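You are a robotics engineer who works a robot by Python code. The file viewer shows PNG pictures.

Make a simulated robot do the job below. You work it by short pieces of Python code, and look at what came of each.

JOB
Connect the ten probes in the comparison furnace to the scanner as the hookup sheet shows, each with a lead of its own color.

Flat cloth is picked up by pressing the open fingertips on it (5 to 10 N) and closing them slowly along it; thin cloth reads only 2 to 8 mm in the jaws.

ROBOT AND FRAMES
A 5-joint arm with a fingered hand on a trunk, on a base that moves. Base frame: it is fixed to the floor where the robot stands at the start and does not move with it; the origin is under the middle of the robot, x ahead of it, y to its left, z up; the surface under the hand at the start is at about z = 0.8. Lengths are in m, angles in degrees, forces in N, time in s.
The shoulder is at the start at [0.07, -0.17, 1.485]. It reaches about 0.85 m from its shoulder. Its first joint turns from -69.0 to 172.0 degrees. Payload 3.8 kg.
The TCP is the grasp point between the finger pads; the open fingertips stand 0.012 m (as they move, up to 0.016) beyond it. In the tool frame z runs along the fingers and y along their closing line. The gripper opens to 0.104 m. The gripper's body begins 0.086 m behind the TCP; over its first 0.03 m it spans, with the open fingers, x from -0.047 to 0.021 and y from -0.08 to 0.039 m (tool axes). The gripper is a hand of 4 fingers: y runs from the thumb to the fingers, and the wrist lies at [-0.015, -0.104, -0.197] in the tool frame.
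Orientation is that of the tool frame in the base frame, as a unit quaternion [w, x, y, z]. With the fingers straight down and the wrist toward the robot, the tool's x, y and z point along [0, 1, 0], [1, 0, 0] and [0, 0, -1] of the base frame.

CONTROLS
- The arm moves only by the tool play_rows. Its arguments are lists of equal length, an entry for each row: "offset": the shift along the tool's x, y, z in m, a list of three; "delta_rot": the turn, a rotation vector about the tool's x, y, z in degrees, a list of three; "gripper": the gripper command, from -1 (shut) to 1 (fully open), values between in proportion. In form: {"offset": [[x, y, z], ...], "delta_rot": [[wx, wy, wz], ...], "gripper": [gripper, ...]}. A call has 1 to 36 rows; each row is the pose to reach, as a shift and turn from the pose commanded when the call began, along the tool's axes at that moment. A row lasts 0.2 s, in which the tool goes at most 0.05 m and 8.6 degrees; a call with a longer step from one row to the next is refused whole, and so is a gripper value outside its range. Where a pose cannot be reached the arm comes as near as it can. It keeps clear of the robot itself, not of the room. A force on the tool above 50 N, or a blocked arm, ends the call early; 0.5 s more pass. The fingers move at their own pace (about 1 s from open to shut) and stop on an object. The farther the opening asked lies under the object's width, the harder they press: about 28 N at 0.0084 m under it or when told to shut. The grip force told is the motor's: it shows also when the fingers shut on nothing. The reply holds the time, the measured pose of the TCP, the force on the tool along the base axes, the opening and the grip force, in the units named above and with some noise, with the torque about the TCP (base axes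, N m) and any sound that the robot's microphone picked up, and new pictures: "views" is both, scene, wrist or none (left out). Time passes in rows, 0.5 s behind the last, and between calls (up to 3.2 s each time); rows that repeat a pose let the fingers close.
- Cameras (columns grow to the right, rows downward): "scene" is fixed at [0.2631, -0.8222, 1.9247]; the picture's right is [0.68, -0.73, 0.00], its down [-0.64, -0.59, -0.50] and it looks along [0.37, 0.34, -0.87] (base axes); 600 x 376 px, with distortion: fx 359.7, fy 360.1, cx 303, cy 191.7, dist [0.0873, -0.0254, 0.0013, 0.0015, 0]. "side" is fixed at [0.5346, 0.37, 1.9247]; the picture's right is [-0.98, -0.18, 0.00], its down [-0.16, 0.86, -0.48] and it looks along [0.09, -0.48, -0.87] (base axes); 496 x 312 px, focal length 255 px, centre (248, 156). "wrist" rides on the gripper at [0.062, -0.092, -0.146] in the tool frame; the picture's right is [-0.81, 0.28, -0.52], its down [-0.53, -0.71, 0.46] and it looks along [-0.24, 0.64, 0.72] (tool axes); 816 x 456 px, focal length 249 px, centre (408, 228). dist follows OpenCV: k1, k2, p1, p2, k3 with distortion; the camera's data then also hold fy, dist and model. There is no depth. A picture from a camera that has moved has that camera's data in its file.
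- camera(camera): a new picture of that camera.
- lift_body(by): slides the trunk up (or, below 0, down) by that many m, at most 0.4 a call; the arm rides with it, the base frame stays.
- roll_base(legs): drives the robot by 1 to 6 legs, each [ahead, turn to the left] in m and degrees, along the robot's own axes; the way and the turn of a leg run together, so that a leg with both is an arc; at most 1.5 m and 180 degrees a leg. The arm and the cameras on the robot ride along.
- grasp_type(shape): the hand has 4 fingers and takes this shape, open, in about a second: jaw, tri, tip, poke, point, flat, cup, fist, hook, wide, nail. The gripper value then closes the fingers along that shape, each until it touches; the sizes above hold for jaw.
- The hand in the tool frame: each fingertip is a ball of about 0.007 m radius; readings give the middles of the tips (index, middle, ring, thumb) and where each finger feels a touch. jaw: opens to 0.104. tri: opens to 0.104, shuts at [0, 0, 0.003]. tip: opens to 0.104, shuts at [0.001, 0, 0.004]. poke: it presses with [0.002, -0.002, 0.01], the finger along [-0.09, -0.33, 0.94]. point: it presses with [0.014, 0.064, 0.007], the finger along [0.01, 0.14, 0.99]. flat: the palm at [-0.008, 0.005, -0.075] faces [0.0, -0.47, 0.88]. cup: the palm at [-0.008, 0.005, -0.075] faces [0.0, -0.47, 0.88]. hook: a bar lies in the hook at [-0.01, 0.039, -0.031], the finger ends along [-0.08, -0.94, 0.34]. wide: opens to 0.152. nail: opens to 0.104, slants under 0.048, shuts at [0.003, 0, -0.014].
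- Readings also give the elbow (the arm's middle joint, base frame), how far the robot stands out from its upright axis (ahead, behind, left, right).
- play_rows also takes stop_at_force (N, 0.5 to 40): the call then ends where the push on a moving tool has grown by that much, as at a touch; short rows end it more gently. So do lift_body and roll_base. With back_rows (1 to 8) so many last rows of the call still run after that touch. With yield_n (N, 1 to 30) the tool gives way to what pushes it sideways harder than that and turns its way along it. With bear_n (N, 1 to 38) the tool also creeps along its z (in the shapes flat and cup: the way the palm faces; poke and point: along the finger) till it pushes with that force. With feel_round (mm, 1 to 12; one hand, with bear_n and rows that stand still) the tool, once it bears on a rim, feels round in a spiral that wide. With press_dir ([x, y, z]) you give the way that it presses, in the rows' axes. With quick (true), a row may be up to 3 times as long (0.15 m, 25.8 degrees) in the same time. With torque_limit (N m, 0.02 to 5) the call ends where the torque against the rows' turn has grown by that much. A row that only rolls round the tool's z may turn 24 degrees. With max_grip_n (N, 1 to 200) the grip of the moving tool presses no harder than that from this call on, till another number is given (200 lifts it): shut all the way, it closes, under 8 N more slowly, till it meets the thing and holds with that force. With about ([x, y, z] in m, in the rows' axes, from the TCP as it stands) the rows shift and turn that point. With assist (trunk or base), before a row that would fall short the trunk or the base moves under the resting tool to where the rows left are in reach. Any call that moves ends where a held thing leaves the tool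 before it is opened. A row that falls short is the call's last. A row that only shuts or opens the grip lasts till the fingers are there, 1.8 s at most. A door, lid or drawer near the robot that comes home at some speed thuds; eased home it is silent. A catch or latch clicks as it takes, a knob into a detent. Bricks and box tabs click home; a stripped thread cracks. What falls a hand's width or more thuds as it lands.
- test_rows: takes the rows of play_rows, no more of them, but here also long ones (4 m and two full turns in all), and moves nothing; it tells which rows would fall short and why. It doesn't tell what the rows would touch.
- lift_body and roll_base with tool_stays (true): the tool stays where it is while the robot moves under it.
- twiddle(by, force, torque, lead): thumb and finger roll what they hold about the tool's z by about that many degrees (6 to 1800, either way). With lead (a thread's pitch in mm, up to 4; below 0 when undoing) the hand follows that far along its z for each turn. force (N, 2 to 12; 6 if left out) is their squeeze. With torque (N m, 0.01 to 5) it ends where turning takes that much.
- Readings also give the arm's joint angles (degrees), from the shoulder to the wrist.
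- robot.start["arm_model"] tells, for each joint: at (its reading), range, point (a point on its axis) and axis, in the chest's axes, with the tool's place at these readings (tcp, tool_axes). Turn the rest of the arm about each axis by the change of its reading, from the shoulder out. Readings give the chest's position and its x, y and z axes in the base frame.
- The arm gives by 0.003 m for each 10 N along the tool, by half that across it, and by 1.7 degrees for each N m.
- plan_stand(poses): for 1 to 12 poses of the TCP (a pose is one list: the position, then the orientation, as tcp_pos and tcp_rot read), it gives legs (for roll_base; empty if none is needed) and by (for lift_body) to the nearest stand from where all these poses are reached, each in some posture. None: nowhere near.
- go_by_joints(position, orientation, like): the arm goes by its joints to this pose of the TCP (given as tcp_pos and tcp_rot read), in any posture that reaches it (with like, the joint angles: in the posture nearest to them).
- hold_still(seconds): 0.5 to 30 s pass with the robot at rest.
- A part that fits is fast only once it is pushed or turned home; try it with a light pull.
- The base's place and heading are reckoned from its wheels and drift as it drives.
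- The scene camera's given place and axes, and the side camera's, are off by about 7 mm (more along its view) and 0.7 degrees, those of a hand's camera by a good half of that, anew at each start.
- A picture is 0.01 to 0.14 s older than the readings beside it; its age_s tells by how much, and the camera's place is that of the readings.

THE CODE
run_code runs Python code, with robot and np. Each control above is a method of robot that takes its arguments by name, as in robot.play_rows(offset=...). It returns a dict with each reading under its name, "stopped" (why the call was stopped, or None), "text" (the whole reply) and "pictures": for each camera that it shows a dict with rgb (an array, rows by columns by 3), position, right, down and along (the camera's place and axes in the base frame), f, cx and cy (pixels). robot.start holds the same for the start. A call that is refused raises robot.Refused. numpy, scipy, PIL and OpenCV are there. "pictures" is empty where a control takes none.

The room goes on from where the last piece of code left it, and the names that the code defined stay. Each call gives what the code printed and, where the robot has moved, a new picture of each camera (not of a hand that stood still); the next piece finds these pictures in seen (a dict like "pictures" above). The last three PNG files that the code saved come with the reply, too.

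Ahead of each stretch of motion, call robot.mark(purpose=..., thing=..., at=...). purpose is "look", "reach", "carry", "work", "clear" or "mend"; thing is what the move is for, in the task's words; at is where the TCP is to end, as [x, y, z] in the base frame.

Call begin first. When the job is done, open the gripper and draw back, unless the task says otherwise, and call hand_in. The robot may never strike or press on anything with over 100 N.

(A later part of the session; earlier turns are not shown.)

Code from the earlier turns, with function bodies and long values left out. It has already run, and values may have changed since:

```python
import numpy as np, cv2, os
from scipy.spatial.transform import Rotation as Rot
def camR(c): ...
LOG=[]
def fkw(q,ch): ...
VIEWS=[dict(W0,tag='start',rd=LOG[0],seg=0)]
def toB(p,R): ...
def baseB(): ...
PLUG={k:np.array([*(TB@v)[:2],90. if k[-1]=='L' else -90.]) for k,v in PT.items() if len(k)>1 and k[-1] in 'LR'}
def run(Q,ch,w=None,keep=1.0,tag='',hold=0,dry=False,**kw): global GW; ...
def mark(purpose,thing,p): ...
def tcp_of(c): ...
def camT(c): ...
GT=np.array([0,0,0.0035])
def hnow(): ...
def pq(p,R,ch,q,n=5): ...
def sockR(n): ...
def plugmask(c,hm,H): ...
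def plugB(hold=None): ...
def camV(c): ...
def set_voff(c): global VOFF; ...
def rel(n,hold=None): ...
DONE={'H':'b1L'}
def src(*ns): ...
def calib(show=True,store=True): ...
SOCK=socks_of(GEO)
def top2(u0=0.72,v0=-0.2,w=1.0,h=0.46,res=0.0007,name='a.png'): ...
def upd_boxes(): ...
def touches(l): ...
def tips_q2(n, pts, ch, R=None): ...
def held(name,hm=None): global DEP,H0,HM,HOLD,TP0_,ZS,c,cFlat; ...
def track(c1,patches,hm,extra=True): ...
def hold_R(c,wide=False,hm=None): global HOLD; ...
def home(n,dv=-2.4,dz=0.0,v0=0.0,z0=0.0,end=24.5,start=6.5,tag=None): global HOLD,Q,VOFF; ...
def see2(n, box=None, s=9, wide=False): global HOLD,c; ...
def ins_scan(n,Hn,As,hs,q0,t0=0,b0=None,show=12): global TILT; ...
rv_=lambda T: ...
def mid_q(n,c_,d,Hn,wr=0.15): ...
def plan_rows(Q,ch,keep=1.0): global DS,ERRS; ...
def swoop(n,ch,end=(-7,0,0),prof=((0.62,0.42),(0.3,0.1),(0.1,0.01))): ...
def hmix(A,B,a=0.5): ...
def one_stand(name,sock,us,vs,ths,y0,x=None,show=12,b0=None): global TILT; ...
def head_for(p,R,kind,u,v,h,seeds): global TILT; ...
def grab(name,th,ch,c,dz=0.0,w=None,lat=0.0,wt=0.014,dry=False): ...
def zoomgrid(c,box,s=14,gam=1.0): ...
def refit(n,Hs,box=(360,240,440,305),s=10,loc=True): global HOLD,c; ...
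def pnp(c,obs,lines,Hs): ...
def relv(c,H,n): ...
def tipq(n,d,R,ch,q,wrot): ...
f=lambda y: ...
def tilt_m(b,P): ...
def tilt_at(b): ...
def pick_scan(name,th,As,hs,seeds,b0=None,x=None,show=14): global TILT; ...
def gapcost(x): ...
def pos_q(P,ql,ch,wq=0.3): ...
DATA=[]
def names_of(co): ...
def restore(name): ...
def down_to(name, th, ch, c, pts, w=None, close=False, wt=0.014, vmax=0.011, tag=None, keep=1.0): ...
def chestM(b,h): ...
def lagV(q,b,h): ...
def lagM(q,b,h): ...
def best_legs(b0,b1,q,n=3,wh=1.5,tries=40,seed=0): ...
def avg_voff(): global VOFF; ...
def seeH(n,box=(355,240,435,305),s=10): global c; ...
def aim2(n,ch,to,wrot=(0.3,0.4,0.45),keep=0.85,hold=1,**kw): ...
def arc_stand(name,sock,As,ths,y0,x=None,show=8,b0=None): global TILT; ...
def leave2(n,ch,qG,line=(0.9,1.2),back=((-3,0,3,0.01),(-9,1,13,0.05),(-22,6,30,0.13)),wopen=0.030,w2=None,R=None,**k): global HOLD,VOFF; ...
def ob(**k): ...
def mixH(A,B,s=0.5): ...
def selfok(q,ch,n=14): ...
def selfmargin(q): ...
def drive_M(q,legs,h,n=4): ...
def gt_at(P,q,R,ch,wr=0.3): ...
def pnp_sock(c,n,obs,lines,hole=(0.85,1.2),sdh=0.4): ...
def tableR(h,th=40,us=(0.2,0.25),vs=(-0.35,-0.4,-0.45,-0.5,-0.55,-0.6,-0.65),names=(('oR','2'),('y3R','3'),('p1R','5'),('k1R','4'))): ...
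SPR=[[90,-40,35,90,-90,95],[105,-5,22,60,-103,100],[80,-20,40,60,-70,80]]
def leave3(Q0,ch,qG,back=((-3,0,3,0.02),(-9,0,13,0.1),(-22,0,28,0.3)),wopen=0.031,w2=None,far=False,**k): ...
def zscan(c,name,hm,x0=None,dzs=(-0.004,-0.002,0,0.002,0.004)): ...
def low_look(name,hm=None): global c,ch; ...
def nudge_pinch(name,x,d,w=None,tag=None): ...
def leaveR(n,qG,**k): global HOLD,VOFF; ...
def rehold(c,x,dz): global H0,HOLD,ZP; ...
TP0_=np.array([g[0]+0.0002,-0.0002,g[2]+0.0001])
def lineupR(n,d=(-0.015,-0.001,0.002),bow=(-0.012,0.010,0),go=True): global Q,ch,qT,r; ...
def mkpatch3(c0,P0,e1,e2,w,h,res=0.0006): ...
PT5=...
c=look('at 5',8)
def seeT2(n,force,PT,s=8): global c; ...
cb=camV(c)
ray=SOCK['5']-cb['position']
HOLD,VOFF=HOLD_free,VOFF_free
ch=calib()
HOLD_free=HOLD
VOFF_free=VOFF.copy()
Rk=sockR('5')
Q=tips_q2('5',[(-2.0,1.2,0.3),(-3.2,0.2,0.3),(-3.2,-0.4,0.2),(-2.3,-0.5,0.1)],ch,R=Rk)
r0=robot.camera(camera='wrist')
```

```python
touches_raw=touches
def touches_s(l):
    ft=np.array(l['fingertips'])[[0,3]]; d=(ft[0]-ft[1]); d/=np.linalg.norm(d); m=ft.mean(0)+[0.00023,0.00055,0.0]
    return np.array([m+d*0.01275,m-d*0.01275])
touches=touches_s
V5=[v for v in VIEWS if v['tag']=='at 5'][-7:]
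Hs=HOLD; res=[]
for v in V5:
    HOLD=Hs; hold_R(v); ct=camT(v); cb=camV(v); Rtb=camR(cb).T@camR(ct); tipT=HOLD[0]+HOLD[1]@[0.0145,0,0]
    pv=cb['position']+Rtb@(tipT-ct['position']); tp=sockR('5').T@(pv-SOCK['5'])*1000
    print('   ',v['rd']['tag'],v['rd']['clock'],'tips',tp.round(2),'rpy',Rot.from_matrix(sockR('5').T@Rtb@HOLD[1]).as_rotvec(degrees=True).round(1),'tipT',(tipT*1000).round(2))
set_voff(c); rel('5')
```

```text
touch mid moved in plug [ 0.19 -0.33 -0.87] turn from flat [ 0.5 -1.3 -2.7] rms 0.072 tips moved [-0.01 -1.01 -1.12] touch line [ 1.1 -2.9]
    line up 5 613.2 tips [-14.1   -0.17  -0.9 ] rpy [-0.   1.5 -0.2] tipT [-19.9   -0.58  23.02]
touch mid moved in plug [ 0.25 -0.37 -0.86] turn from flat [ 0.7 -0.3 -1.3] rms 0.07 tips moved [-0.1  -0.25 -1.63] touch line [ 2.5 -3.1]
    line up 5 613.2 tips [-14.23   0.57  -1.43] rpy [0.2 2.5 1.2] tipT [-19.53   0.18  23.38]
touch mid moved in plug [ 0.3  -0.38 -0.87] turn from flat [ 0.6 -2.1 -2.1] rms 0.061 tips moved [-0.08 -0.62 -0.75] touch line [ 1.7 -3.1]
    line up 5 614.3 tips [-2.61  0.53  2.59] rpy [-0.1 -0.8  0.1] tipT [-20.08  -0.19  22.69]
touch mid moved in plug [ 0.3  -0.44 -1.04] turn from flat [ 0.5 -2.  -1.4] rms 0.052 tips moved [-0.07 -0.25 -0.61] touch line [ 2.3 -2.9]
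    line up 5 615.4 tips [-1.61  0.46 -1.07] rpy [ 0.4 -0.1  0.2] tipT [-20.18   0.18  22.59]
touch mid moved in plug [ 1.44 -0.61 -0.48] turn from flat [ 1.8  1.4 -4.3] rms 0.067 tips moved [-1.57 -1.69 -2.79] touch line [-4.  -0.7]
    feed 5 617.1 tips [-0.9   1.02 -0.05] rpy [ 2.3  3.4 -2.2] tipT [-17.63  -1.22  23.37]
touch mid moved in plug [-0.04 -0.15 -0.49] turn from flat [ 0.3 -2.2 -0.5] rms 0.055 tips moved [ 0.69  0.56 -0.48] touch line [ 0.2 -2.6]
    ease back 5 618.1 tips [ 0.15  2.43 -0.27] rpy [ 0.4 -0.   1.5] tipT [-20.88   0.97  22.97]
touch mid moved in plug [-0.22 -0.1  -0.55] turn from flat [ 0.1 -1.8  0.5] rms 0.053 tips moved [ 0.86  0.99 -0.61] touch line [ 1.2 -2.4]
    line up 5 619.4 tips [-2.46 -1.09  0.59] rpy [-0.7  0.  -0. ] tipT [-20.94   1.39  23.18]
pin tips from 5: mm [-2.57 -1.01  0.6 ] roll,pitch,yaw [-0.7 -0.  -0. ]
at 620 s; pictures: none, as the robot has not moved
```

```python
ch=calib(); tipT=HOLD[0]+HOLD[1]@[0.0145,0,0]; ray=SOCK['5']-camV(c)['position']; ray/=np.linalg.norm(ray)
Dl=DATA[-5:]; print([d['tag'] for d in Dl])
vs=[V5[1],V5[2],V5[3],V5[5],V5[6]]
for v,d in zip(vs,Dl):
    ct=camT(v); cb=camV(v); Rtb=camR(cb).T@camR(ct); pv=cb['position']+Rtb@(tipT-ct['position'])
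    p,R=toB(*tcp_of(v)); pr=p+R@tipT
    qc=pq(*d['cmd'],d['cu'],d['q'],8); pc,Rc=fkw(qc,d['cu'])[2:]; pcm=pc+Rc@tipT
    pj,Rj=fkw(np.array(d['read']),d['cu'])[2:]; pj=pj+Rj@tipT
    pk=d['cmd'][0]+d['cmd'][1]@tipT
    f=lambda x:((x-SOCK['5'])*1000).round(1)
    print(v['rd']['clock'],'vision',f(pv),'read',f(pr),'| vis-cmd',((pv-pk)*1000).round(1),'vis-cmdq',((pv-pcm)*1000).round(1),'vis-joints',((pv-pj)*1000).round(1), 'rot vis-cmd',Rot.from_matrix(Rtb@d['cmd'][1].T).as_rotvec(degrees=True).round(2))
```

```text
calib dp [-2.  -0.7  0.3] dr [ 0.  -0.  -0.1] err 1.9 bias [-0.3  0.4 -0.5  0.7  0.4]
['line up 5', 'line up 5', 'line up 5', 'ease back 5', 'line up 5']
613.2 vision [-13.3   1.8  -0.4] read [-13.4   1.9  -0.5] | vis-cmd [-0.6 -2.  -1.7] vis-cmdq [-1.3 -3.2 -1.3] vis-joints [-3.  -3.5 -1.4] rot vis-cmd [-0.16 -0.2   0.08]
614.3 vision [-1.7  2.2  2.7] read [-1.6  2.4  3. ] | vis-cmd [-0.8 -1.9  0.5] vis-cmdq [-1.5 -3.1  0.9] vis-joints [-4.7 -3.1 -0.3] rot vis-cmd [-0.   -0.21  0.28]
615.4 vision [-0.7  1.7 -1.1] read [-0.8  1.7 -1.3] | vis-cmd [-0.5 -2.6 -1.1] vis-cmdq [-1.3 -3.8 -0.8] vis-joints [-4.  -3.4 -0.6] rot vis-cmd [-0.03 -0.12 -0.26]
618.1 vision [ 0.3  2.9 -0.4] read [-0.1  3.2 -0.7] | vis-cmd [ 0.1 -1.2 -1.8] vis-cmdq [-0.8 -2.6 -1.3] vis-joints [-2.7 -3.2 -1.9] rot vis-cmd [0.12 0.12 0.07]
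619.4 vision [-2.5 -1.1  0.6] read [-1.5 -0.4  1.5] | vis-cmd [-0.9 -2.6 -0.7] vis-cmdq [-1.7 -3.9 -0.4] vis-joints [-3.9 -4.1 -0.9] rot vis-cmd [0.01 0.03 0.06]
at 620 s; pictures: scene, wrist, side
```

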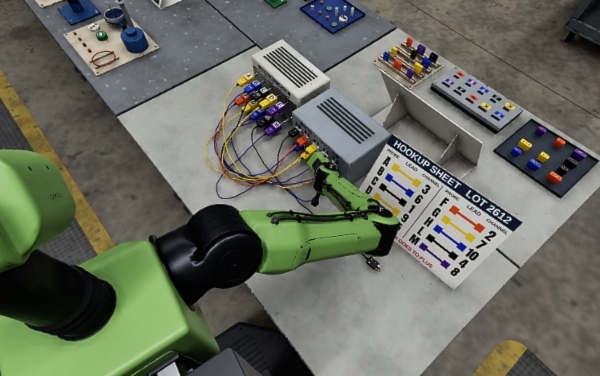

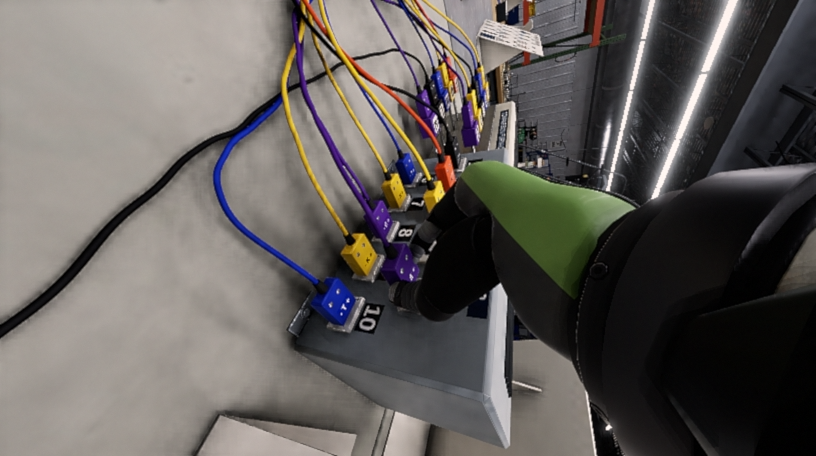

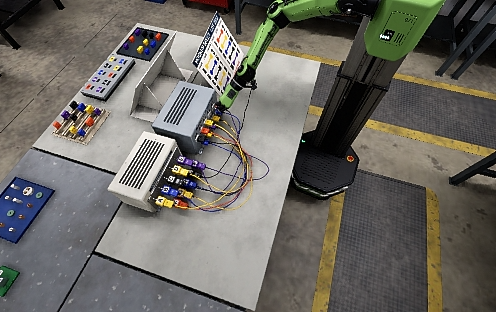

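```python
import io,contextlib
Hs=HOLD
def retrack(v,PT):
    with contextlib.redirect_stdout(io.StringIO()):
        hm0=plugmask(v,HM,HOLD); track(v,PT,hm0); 
for v in V5: retrack(v,PT5)
for v,d in zip(vs,Dl):
    ct=camT(v); cb=camV(v); Rtb=camR(cb).T@camR(ct); pv=cb['position']+Rtb@(tipT-ct['position'])
    p,R=toB(*tcp_of(v)); pr=p+R@tipT; pk=d['cmd'][0]+d['cmd'][1]@tipT
    f=lambda x:((x-SOCK['5'])*1000).round(1); e=(pv-pk)*1000
    print(v['rd']['clock'],'vision',f(pv),'read',f(pr),'cmd',f(pk),'| vis-cmd',e.round(1),'along',round(e@ray,1),'perp',(e-ray*(e@ray)).round(1))
for v in V5:
    HOLD=Hs
    with contextlib.redirect_stdout(io.StringIO()): hold_R(v)
    ct=camT(v); cb=camV(v); Rtb=camR(cb).T@camR(ct); tT=HOLD[0]+HOLD[1]@[0.0145,0,0]
    pv=cb['position']+Rtb@(tT-ct['position']); tp=sockR('5').T@(pv-SOCK['5'])*1000
    print('   ',v['rd']['tag'],v['rd']['clock'],'tips',tp.round(2),'rpy',Rot.from_matrix(sockR('5').T@Rtb@HOLD[1]).as_rotvec(degrees=True).round(1),'tipT',(tT*1000).round(2))
set_voff(c); rel('5')
```

```text
613.2 vision [-14.4   0.8   0.1] read [-13.4   1.9  -0.5] cmd [-12.7   3.8   1.3] | vis-cmd [-1.7 -3.  -1.2] along -2.2 perp [ 0.1 -2.  -2.1]
614.3 vision [-1.7  1.6  2.1] read [-1.6  2.4  3. ] cmd [-1.   4.1  2.2] | vis-cmd [-0.7 -2.5 -0.1] along -1.6 perp [ 0.6 -1.7 -0.7]
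615.4 vision [-0.9  1.1 -1. ] read [-0.8  1.7 -1.3] cmd [-0.2  4.3  0.1] | vis-cmd [-0.7 -3.2 -1.1] along -1.6 perp [ 0.5 -2.5 -1.7]
618.1 vision [-0.7  1.8  0.5] read [-0.1  3.2 -0.7] cmd [0.2 4.  1.4] | vis-cmd [-1.  -2.3 -0.9] along -1.4 perp [ 0.2 -1.6 -1.5]
619.4 vision [-2.5 -1.1  0.6] read [-1.5 -0.4  1.5] cmd [-1.6  1.5  1.2] | vis-cmd [-0.9 -2.6 -0.6] along -1.6 perp [ 0.4 -1.9 -1.3]
    line up 5 613.2 tips [-15.29  -0.87  -0.47] rpy [-0.1  1.7  0.4] tipT [-19.78  -0.27  23.04]
    line up 5 613.2 tips [-15.29  -0.82  -0.44] rpy [-0.1  1.6  0.5] tipT [-19.8   -0.21  23.02]
    line up 5 614.3 tips [-2.54  0.03  1.98] rpy [-0.1 -0.9  0.1] tipT [-20.11  -0.18  22.67]
    line up 5 615.4 tips [-1.84 -0.08 -1.  ] rpy [ 0.4 -0.1  0.3] tipT [-20.16   0.26  22.56]
    feed 5 617.1 tips [-0.91  0.68 -0.6 ] rpy [ 2.3  3.7 -1.8] tipT [-17.59  -1.07  23.54]
    ease back 5 618.1 tips [-0.7   0.98  0.89] rpy [ 0.2 -0.6  1. ] tipT [-21.19   0.62  22.84]
    line up 5 619.4 tips [-2.52 -1.41  0.79] rpy [-0.7 -0.3 -0.7] tipT [-21.02   1.07  23.  ]
pin tips from 5: mm [-2.63 -1.33  0.8 ] roll,pitch,yaw [-0.7 -0.4 -0.7]
at 620 s; pictures: none, as the robot has not moved
```

```python
ch=calib(); HOLD_free=HOLD; VOFF_free=VOFF.copy(); Rk=plugB()[1]
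Q=tips_q2('5',[(-2.3,-0.7,0.45),(-1.7,-0.3,0.2)],ch,R=Rk)
r=run(Q,ch,tag='line up 5',hold=1,keep=1.0)
seeT2('5',['9','10'],PT5); calib(store=False)
```

```text
calib dp [-2.  -0.7  0.3] dr [ 0.  -0.  -0.1] err 1.9 bias [-0.3  0.4 -0.5  0.7  0.4]
[line up 5] 3 rows; miss mm [-0.6  0.3 -0.5] deg [-0.12  0.03 -0.13]
tcpB [ 0.8854 -0.3097  0.9092] q [-26.5  56.5  82.1 -21.7  20.9] F [ 0.1268 -0.1842  0.1   ] w 0.0192 ff 28.0 base [ 0.243 -0.585 82.277] tilt [0.03 0.  ] stop None
['touch: [[-0.0001, 0.0139, 0.0037], -, -, [0.0004, -0.0113, 0.0025]]']
located: shift [ 0.  -0.1 -0. ] view [-0.1 -0.2 -0.1 -0.2  0.2 -0.2] px {'10': 0.22}
l10 shift [ 0.67 -0.74] rms 0.027 sd [0.02 0.01]
l9 hidden
end shift [ 0.66 -0.78] rms 0.015 sd [0.02 0.03]
l5 hidden
p10 shift [ 0.71 -0.74] rms 0.038 sd [0.03 0.03]
p9 shift [ 0.63 -0.43] rms 0.023 sd [0.04 0.05]
view [-0.1 -0.8 -0.4 -0.3  0.7 -0.4] {'l10': 0.07, 'end': 0.04, 'p10': 0.08, 'p9': 0.11, '10': 0.7}
touch mid moved in plug [-0.07 -0.14 -0.54] turn from flat [ 0.1 -2.  -0.3] rms 0.054 tips moved [-0.1  -0.04 -0.09] touch line [ 0.4 -2.4]
pin tips from 5: mm [-1.45 -0.36 -0.18] roll,pitch,yaw [-0.6 -0.3 -0.9]
calib dp [-1.  -0.6  0.6] dr [ 0.1 -0.   0.1] err 1.7 bias [-0.2  0.2 -0.3  0.3  0.2]
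at 620 s; pictures: scene, wrist, side, a.png
```

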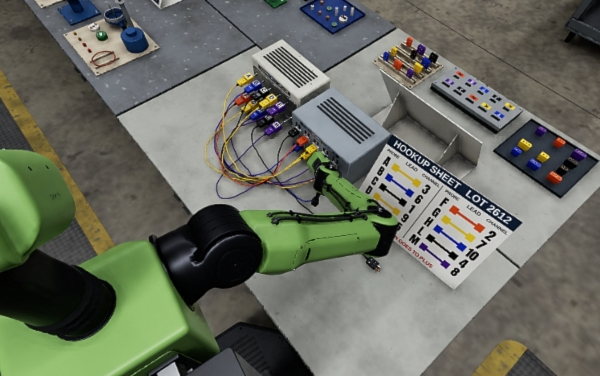

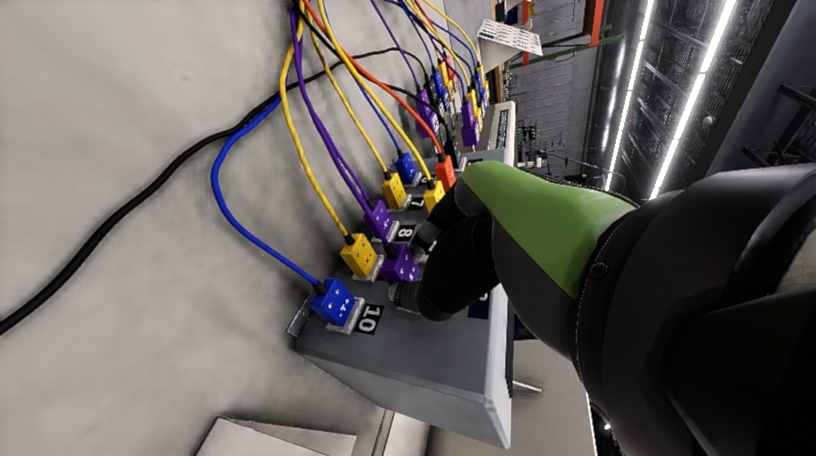

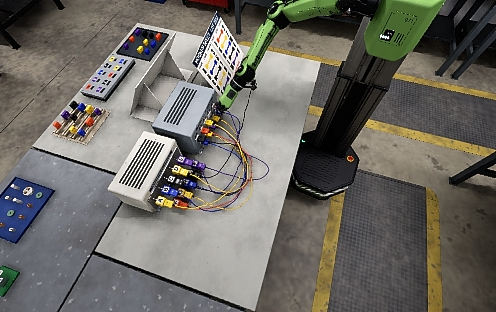

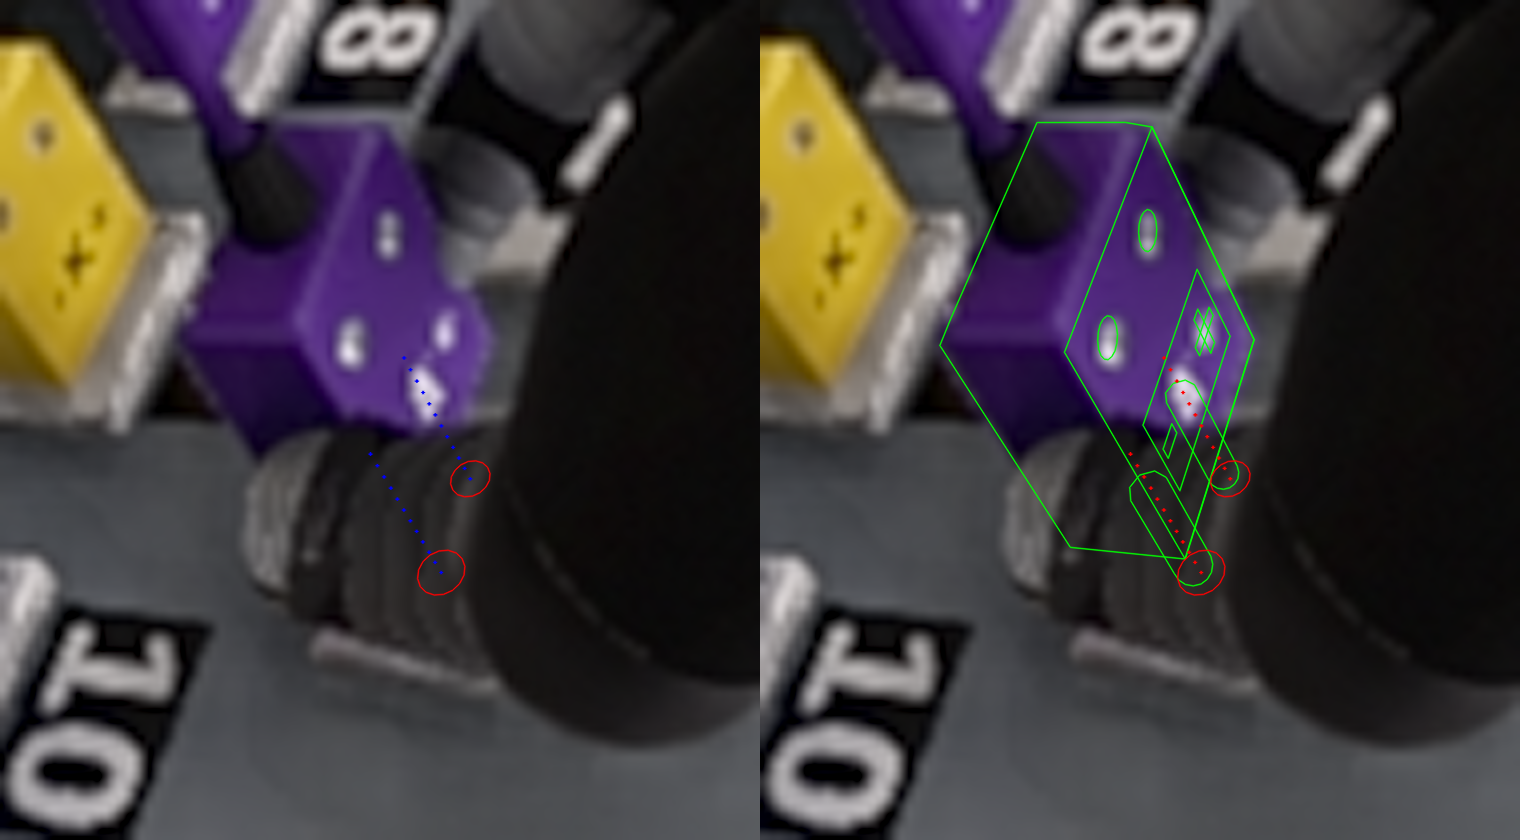

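```python
ch=calib(); HOLD_free=HOLD; VOFF_free=VOFF.copy(); Rk=plugB()[1]
mark('work','purple lead plug into scanner channel 5',fkw(tips_q2('5',[(15,0,0)],ch,R=Rk)[0],ch)[2])
r=run(tips_q2('5',[(-0.8,-0.4,0.1),(0.2,-0.4,0.15),(1.5,-0.4,0.15),(3.0,-0.4,0.1),(4.4,-0.4,0.0)],ch,R=Rk),ch,tag='feed 5',hold=1,keep=1.0)
seeT2('5',['9','10'],PT5)
```

```text
calib dp [-1.  -0.6  0.6] dr [ 0.1 -0.   0.1] err 1.7 bias [-0.2  0.2 -0.3  0.3  0.2]
[feed 5] 6 rows; miss mm [ 0.5 -0.1 -0.2] deg [ 0.04 -0.18 -0.1 ]
tcpB [ 0.8916 -0.31    0.9092] q [-25.9  56.3  80.9 -20.8  20.5] F [-2.3532 -1.9448  0.7   ] w 0.0192 ff 28.1 base [ 0.243 -0.584 82.264] tilt [ 0.01 -0.02] stop None
['touch: [[-0.0006, 0.0144, 0.0029], -, -, [0.0, -0.0111, 0.0025]]']
located: shift [-0.7 -0.   0.1] view [-0.2  0.1 -0.2  0.   0.3  0.2] px {'9': 0.11, '10': 0.61}
l10 shift [0.91 0.39] rms 0.029 sd [0.02 0.01]
l9 hidden
end hidden
l5 hidden
p10 shift [1.25 0.41] rms 0.036 sd [0.03 0.03]
p9 shift [0.85 0.56] rms 0.024 sd [0.04 0.05]
view [-1.1  0.  -0.5  0.2  0.9  0.3] {'l10': 0.05, 'p10': 0.17, 'p9': 0.06, '9': 0.65}
touch mid moved in plug [ 0.5  -0.38 -0.59] turn from flat [ 0.3 -2.4 -0.6] rms 0.048 tips moved [-0.67 -0.96  0.38] touch line [-0.3 -2.2]
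pin tips from 5: mm [ 2.91 -0.67  0.3 ] roll,pitch,yaw [ 0.  -0.9 -1.3]
at 622 s; pictures: scene, wrist, side, a.png
```

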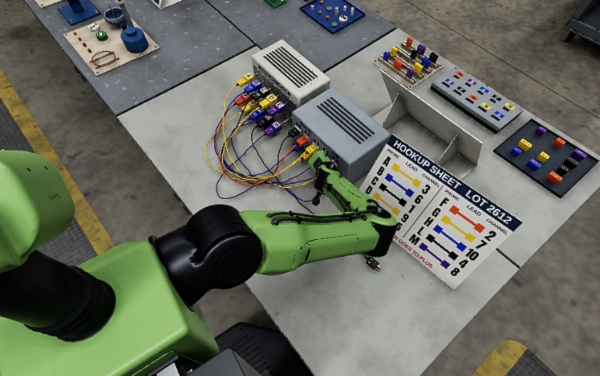

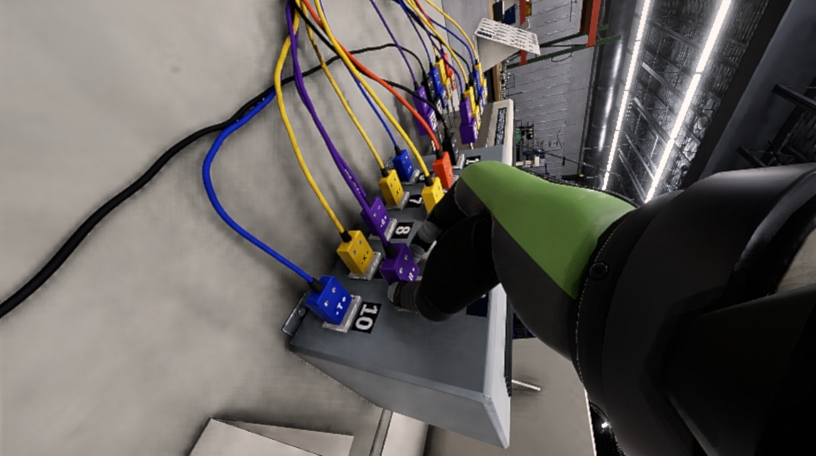

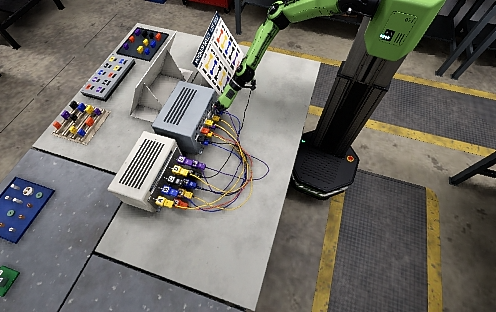

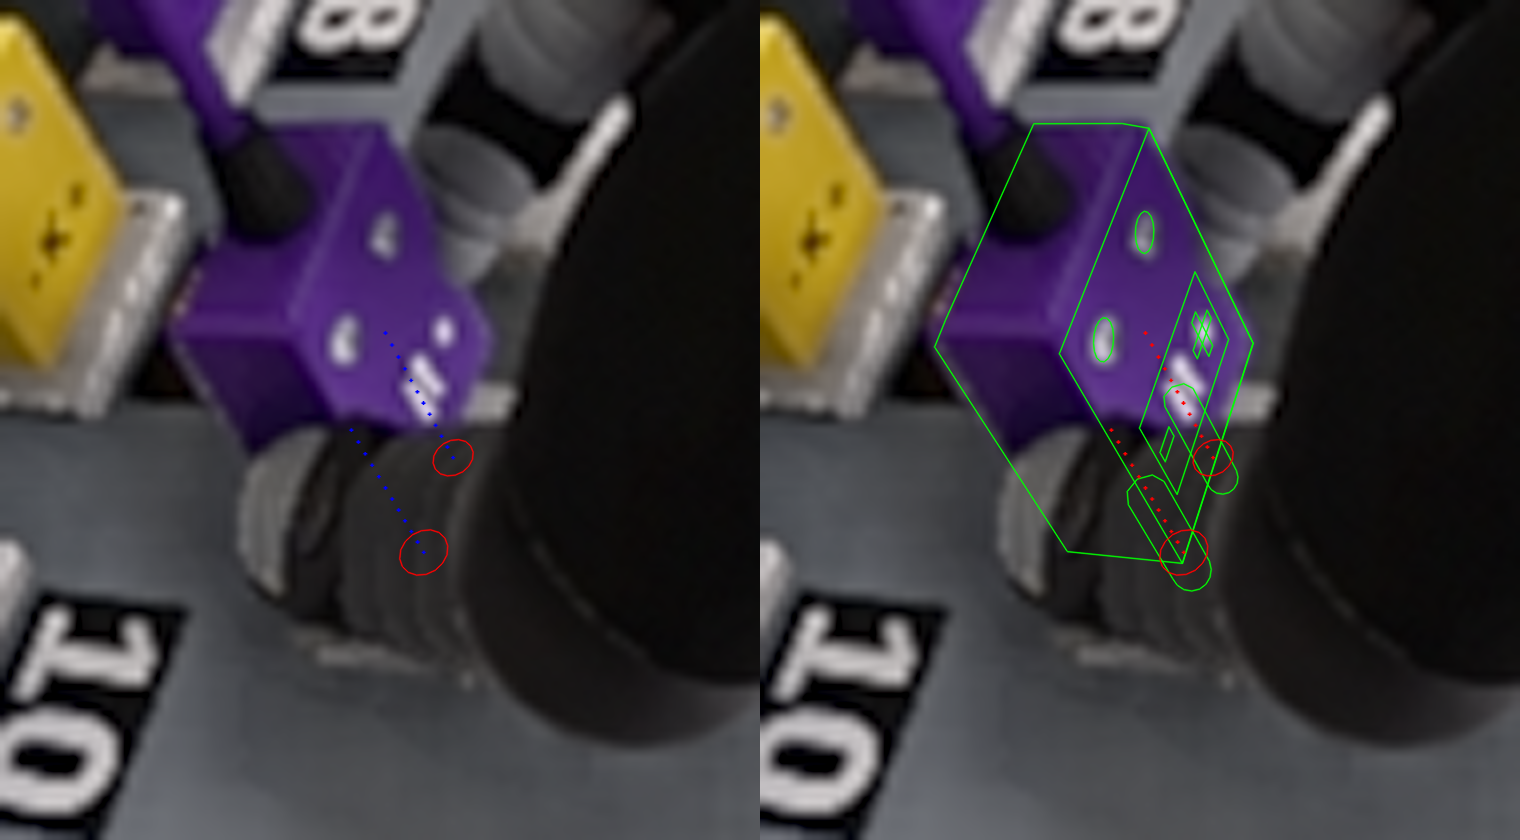

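```python
r=home('5',dv=-2.8,v0=-1.0,z0=-0.1,end=24.5,start=6.2)
print(r['text'])
seeT2('5',['9','10'],PT5)
```

```text
[home 5] 8 rows; miss mm [-8.9  4.   0.1] deg [0.34 0.33 0.4 ]
tcpB [ 0.9024 -0.3099  0.9094] q [-25.8  57.2  76.6 -14.3  21.9] F [-15.1867   1.6861  -2.4   ] w 0.0199 ff 27.9 base [ 0.243 -0.586 82.365] tilt [-0.12  0.03] stop None
['touch: [[0.0013, 0.0137, 0.0031], -, -, [0.002, -0.0098, 0.0024]]', 'heard: snap']
clock: 623.7
tcp_pos: [0.8423, -0.4418, 0.9128]
tcp_rot: [0.327, 0.058, 0.943, -0.006]
wrist_force: [-14.8, 3.8, -2.4]
ft_torque: [-0.09, 0.06, 0.05]
grip_width: 0.0199
finger_force: 27.9
shape: tip
fingertips: [[0.0012, 0.0178, 0.0042], [-0.0096, -0.0028, -0.0579], [-0.025, -0.0041, -0.0648], [0.0014, -0.0161, 0.0024]]
touch: [[0.0013, 0.0137, 0.0031], -, -, [0.002, -0.0098, 0.0024]]
joint angles: [-25.8, 57.2, 0.0, 76.6, 0.0, -14.3, 21.9]
elbow: [0.5893, -0.7252, 1.2353]
joints allow a turn about the tool's z of: [0.0, 0.0]
trunk travel left (down, up): [-0.866, 0.074]
robot x, y, heading: [0.1493, -0.6218, 74.3]
stands out: [0.401, 0.272, 0.309, 0.641]
chest position: [0.1414, -0.6226, 1.4138]
chest axes: [[0.2665, 0.9638, -0.0003], [-0.9638, 0.2665, -0.0021], [-0.002, 0.0008, 1.0]]
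heard: snap
stops so far: 3
located: shift [ 0.  0. -0.] view [ 0.6 -0.6  0.4 -0.3 -0.8 -0.7] px {'10': 0.85}
l10 shift [-0.27 -1.64] rms 0.032 sd [0.02 0.01]
l9 hidden
end hidden
l5 hidden
p10 shift [-0.02 -1.6 ] rms 0.042 sd [0.03 0.04]
p9 shift [-0.19 -1.02] rms 0.026 sd [0.04 0.05]
view [ 0.5 -1.7  1.  -0.5 -1.3 -1.1] {'l10': 0.08, 'p10': 0.08, 'p9': 0.1}
touch mid moved in plug [ 1.07 -0.57 -0.7 ] turn from flat [-0.9 -2.8 -2.2] rms 0.047 tips moved [-1.77 -1.1  -0.49] touch line [-0.9 -1.4]
pin tips from 5: mm [14.78 -1.61  1.1 ] roll,pitch,yaw [ 0.7 -0.7 -1.5]
at 624 s; pictures: scene, wrist, side, a.png
```

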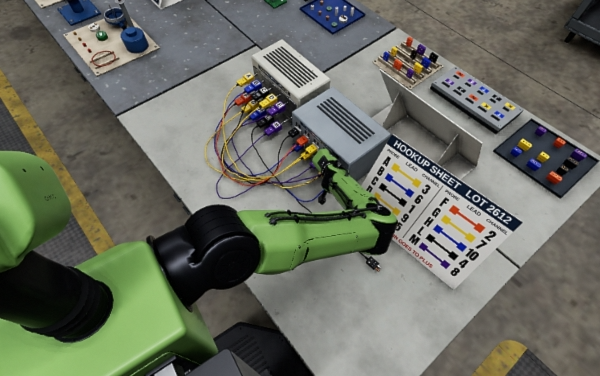

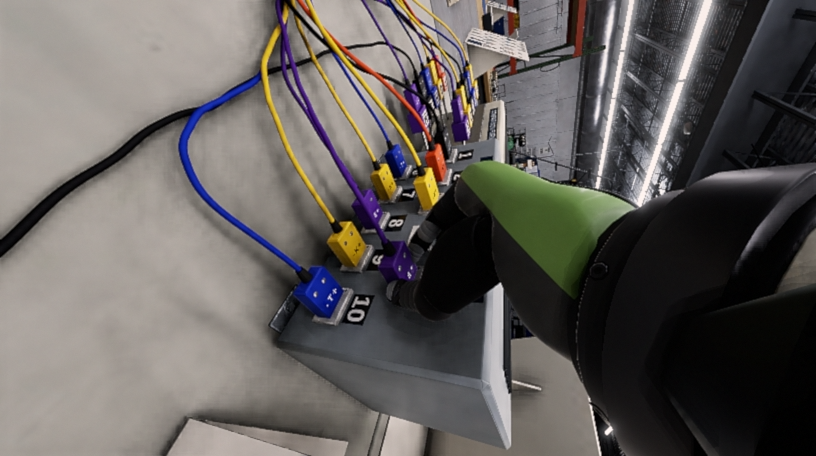

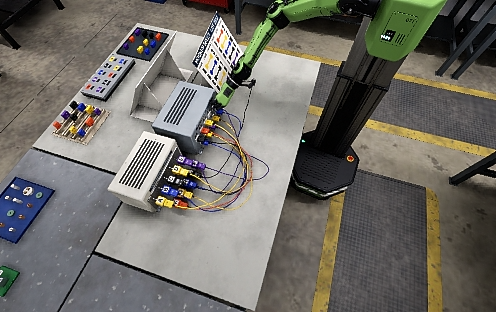

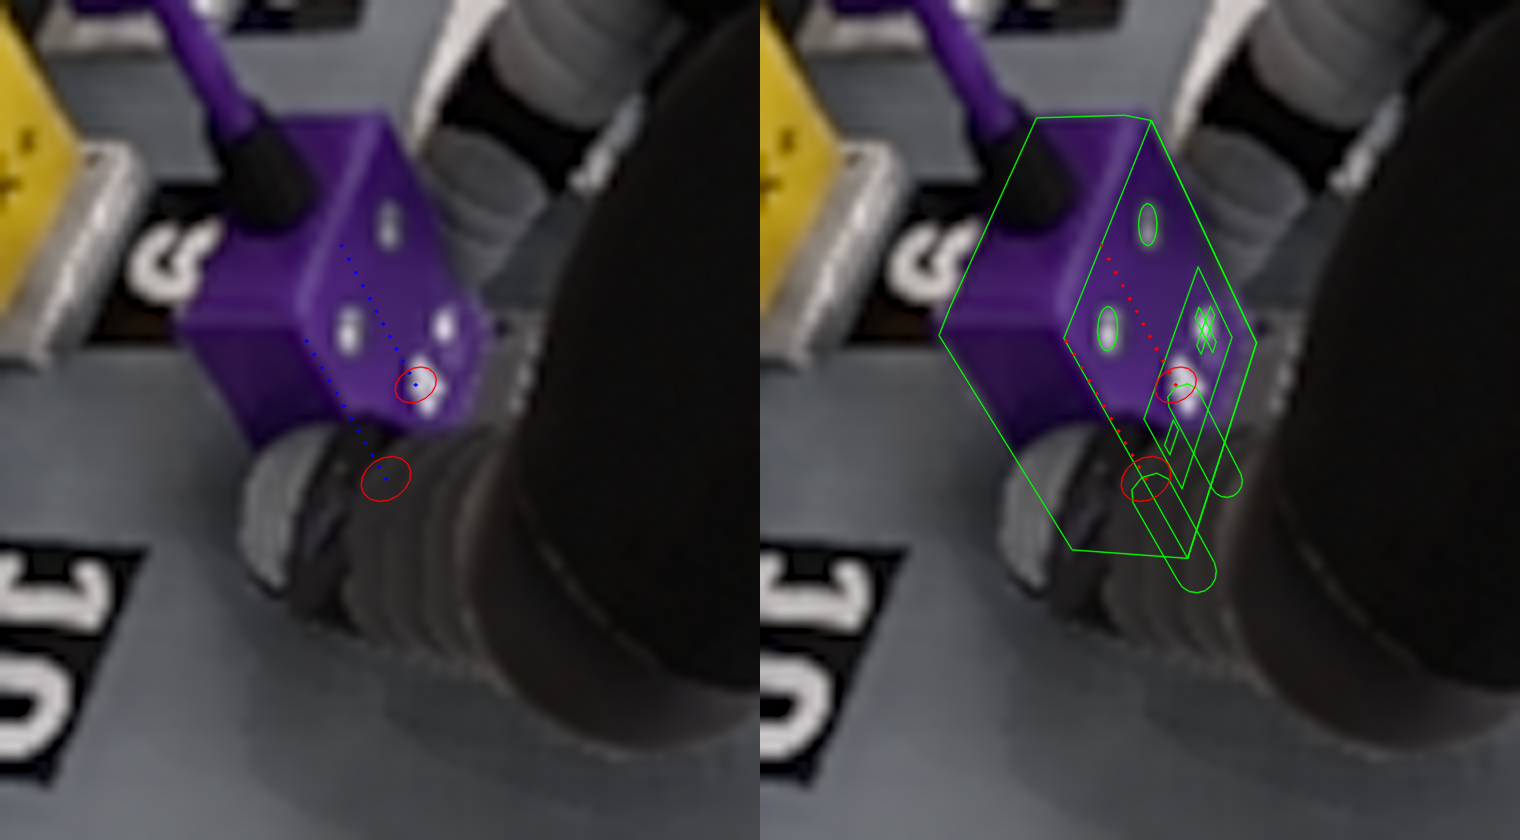

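```python
DONE['5']='p1R'; upd_boxes(); H5home=HOLD; c5home=c
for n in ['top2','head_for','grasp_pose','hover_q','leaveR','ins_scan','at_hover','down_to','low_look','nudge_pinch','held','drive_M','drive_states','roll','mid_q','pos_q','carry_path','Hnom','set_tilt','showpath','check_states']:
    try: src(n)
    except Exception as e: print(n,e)
print(PLUG['k1R'],SPR,GT)
```

```text
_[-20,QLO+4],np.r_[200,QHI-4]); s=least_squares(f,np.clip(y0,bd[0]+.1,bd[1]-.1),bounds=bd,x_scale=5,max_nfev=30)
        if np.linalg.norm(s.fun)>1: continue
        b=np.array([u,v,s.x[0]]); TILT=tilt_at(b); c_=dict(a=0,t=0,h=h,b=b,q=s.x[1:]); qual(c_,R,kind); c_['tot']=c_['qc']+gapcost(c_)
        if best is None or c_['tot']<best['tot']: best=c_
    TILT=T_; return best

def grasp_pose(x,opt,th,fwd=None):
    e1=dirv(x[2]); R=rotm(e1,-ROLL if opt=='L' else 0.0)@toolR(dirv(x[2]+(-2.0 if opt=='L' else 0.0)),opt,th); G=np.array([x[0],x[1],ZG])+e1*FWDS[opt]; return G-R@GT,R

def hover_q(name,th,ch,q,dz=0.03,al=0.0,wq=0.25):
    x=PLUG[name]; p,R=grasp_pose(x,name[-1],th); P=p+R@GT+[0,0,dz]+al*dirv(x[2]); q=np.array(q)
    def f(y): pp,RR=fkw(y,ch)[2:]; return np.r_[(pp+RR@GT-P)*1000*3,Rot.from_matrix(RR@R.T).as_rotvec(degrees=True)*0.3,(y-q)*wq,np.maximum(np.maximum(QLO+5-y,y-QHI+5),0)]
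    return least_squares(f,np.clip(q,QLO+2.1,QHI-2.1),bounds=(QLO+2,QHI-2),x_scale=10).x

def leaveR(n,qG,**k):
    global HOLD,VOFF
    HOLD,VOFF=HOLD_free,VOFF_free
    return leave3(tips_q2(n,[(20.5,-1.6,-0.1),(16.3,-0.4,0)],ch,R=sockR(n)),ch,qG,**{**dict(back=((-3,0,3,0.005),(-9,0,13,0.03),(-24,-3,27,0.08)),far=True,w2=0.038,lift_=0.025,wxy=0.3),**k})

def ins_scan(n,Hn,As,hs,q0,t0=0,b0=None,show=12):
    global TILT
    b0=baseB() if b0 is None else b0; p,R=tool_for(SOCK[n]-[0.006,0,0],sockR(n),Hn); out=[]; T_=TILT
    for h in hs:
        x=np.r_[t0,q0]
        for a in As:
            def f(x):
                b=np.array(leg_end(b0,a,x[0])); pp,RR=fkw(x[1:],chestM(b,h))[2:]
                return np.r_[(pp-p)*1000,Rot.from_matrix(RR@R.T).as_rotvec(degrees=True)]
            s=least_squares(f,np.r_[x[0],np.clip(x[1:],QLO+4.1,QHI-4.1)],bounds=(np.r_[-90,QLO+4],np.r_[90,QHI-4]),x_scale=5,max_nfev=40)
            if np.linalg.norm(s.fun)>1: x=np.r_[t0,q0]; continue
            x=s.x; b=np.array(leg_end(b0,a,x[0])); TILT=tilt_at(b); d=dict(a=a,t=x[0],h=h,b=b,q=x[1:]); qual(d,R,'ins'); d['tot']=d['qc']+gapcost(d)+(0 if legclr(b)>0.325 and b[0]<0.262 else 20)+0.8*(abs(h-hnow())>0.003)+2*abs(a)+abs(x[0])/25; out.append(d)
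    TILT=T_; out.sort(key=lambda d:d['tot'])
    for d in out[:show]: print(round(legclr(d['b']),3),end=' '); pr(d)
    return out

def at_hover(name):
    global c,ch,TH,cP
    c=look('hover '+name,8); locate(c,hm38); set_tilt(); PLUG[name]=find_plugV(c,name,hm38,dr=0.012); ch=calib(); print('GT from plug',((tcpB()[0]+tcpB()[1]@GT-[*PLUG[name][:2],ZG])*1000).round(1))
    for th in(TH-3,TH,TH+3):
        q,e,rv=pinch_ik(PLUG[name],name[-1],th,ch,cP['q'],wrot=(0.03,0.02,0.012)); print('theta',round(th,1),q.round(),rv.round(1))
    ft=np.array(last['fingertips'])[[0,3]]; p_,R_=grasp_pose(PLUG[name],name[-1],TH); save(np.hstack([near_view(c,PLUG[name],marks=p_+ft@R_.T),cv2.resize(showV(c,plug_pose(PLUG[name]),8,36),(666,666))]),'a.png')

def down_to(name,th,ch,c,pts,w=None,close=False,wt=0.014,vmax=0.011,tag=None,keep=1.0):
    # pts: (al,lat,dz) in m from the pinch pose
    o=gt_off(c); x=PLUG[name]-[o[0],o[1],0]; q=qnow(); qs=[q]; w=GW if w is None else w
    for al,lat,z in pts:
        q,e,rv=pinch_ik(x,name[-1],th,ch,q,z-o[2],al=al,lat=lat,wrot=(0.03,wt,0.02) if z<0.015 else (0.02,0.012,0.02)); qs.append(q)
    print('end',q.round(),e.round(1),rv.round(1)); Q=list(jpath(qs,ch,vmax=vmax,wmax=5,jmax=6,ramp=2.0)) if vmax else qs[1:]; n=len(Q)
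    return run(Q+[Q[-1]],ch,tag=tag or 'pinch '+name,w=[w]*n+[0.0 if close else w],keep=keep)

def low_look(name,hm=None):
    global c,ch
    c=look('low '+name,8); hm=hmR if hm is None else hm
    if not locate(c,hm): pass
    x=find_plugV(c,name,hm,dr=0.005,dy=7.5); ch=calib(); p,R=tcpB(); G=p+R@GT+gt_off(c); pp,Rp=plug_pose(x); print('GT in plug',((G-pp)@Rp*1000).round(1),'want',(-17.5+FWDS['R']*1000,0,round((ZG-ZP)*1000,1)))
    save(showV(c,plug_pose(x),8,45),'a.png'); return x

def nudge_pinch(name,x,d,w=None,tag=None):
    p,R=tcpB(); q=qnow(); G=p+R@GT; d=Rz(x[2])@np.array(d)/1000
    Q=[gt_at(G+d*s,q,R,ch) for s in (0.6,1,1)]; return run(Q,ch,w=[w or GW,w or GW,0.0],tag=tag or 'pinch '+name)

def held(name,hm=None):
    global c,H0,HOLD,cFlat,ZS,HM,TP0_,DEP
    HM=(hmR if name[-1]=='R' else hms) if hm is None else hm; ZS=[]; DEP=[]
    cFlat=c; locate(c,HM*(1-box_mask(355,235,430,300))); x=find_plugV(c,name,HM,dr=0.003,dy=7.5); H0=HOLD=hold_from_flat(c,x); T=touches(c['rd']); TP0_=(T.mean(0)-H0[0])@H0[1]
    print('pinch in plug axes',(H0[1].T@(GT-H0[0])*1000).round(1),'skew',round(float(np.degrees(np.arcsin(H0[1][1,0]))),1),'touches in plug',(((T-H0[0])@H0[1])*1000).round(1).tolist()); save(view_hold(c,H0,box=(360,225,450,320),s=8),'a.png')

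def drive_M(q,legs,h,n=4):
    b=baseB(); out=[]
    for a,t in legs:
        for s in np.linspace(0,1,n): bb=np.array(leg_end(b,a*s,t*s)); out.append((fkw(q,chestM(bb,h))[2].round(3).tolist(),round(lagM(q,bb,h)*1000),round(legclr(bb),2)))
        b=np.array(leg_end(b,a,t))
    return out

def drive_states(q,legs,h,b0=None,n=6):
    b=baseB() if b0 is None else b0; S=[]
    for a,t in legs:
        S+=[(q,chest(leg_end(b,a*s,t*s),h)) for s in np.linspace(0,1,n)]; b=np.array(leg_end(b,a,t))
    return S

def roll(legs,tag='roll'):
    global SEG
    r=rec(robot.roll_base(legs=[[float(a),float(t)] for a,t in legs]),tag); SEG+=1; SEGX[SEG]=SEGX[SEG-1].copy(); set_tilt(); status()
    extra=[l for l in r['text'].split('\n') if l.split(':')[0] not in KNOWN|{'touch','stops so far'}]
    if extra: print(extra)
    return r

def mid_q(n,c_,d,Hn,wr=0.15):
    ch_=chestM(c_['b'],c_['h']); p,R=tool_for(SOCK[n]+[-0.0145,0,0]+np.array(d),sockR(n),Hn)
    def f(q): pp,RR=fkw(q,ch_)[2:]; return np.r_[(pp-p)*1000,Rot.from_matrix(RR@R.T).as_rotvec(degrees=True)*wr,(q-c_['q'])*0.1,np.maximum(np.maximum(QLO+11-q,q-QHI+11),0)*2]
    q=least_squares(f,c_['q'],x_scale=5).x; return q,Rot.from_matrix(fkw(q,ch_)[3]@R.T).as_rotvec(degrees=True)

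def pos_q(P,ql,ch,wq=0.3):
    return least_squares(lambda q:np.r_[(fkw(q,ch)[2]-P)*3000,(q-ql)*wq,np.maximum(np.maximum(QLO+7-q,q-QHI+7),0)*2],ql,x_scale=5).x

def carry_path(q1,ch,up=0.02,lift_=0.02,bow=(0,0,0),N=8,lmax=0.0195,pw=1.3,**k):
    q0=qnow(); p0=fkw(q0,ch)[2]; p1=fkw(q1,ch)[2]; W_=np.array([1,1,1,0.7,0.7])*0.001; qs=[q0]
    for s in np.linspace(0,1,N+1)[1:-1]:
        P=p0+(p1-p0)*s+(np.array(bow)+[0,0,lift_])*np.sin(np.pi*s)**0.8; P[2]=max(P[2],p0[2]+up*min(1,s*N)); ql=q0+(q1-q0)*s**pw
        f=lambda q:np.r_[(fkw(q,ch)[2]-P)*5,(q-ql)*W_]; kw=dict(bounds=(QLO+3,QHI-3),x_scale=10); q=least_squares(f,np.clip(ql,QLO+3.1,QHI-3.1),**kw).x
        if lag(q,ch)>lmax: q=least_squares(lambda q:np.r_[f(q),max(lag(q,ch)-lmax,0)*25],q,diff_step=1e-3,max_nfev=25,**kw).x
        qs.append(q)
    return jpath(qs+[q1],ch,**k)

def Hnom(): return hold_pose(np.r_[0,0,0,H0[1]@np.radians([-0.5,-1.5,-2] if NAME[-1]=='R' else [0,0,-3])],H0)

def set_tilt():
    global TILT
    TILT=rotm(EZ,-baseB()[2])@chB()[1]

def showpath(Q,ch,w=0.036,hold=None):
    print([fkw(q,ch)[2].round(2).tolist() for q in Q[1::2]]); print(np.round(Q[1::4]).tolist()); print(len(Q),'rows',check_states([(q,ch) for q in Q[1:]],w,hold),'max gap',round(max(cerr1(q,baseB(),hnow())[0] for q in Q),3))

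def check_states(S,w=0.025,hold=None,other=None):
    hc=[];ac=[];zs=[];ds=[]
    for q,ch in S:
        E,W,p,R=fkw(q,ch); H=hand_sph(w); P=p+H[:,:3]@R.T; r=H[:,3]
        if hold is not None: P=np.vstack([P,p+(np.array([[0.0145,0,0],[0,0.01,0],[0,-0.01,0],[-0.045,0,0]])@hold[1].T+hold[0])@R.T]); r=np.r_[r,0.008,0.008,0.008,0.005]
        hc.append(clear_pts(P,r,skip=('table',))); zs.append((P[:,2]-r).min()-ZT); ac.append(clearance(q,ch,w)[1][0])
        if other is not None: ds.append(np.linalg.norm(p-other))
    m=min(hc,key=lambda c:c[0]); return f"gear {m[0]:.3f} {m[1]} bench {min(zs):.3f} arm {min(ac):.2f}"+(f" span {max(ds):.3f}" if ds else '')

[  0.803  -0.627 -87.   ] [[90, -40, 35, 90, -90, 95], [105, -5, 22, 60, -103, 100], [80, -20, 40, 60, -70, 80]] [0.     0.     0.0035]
at 624 s; pictures: none, as the robot has not moved
```

```python
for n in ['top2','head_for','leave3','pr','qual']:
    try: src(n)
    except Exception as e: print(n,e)
print(baseB(),hnow())
im=top2(u0=0.76,v0=-0.45,w=0.5,h=0.2,res=0.0004)
```

```text
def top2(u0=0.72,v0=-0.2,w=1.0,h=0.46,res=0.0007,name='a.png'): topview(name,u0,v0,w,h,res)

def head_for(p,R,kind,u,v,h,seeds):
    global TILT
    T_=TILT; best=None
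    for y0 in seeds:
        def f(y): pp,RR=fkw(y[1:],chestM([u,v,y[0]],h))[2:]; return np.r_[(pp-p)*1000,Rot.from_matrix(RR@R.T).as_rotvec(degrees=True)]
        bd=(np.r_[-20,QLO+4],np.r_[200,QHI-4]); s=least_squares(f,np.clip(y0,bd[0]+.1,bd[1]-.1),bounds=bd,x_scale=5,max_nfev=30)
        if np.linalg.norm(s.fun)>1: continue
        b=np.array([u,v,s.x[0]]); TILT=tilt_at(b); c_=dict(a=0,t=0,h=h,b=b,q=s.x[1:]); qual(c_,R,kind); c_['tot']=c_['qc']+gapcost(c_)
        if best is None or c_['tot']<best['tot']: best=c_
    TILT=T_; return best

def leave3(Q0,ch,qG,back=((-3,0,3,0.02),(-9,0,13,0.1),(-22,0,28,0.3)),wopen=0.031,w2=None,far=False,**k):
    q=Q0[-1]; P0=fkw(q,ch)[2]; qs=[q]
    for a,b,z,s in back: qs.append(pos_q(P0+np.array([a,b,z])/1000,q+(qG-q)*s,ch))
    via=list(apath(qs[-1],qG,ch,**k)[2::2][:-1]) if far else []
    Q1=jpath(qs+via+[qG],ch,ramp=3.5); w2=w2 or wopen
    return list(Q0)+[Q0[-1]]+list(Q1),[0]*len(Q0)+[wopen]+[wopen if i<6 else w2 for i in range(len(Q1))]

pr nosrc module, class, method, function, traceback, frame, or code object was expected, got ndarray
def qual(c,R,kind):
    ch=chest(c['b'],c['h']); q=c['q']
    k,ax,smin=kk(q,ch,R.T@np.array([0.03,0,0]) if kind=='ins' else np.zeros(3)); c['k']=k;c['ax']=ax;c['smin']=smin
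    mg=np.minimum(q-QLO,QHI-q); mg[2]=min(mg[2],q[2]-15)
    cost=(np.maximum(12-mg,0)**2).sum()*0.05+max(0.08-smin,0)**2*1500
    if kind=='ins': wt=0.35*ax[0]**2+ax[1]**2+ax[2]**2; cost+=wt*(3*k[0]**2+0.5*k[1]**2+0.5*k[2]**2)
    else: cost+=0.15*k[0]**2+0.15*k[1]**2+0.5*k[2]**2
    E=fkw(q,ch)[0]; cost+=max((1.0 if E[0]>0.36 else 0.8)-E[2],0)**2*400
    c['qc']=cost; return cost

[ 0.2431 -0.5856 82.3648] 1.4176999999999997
at 624 s; pictures: a.png
```

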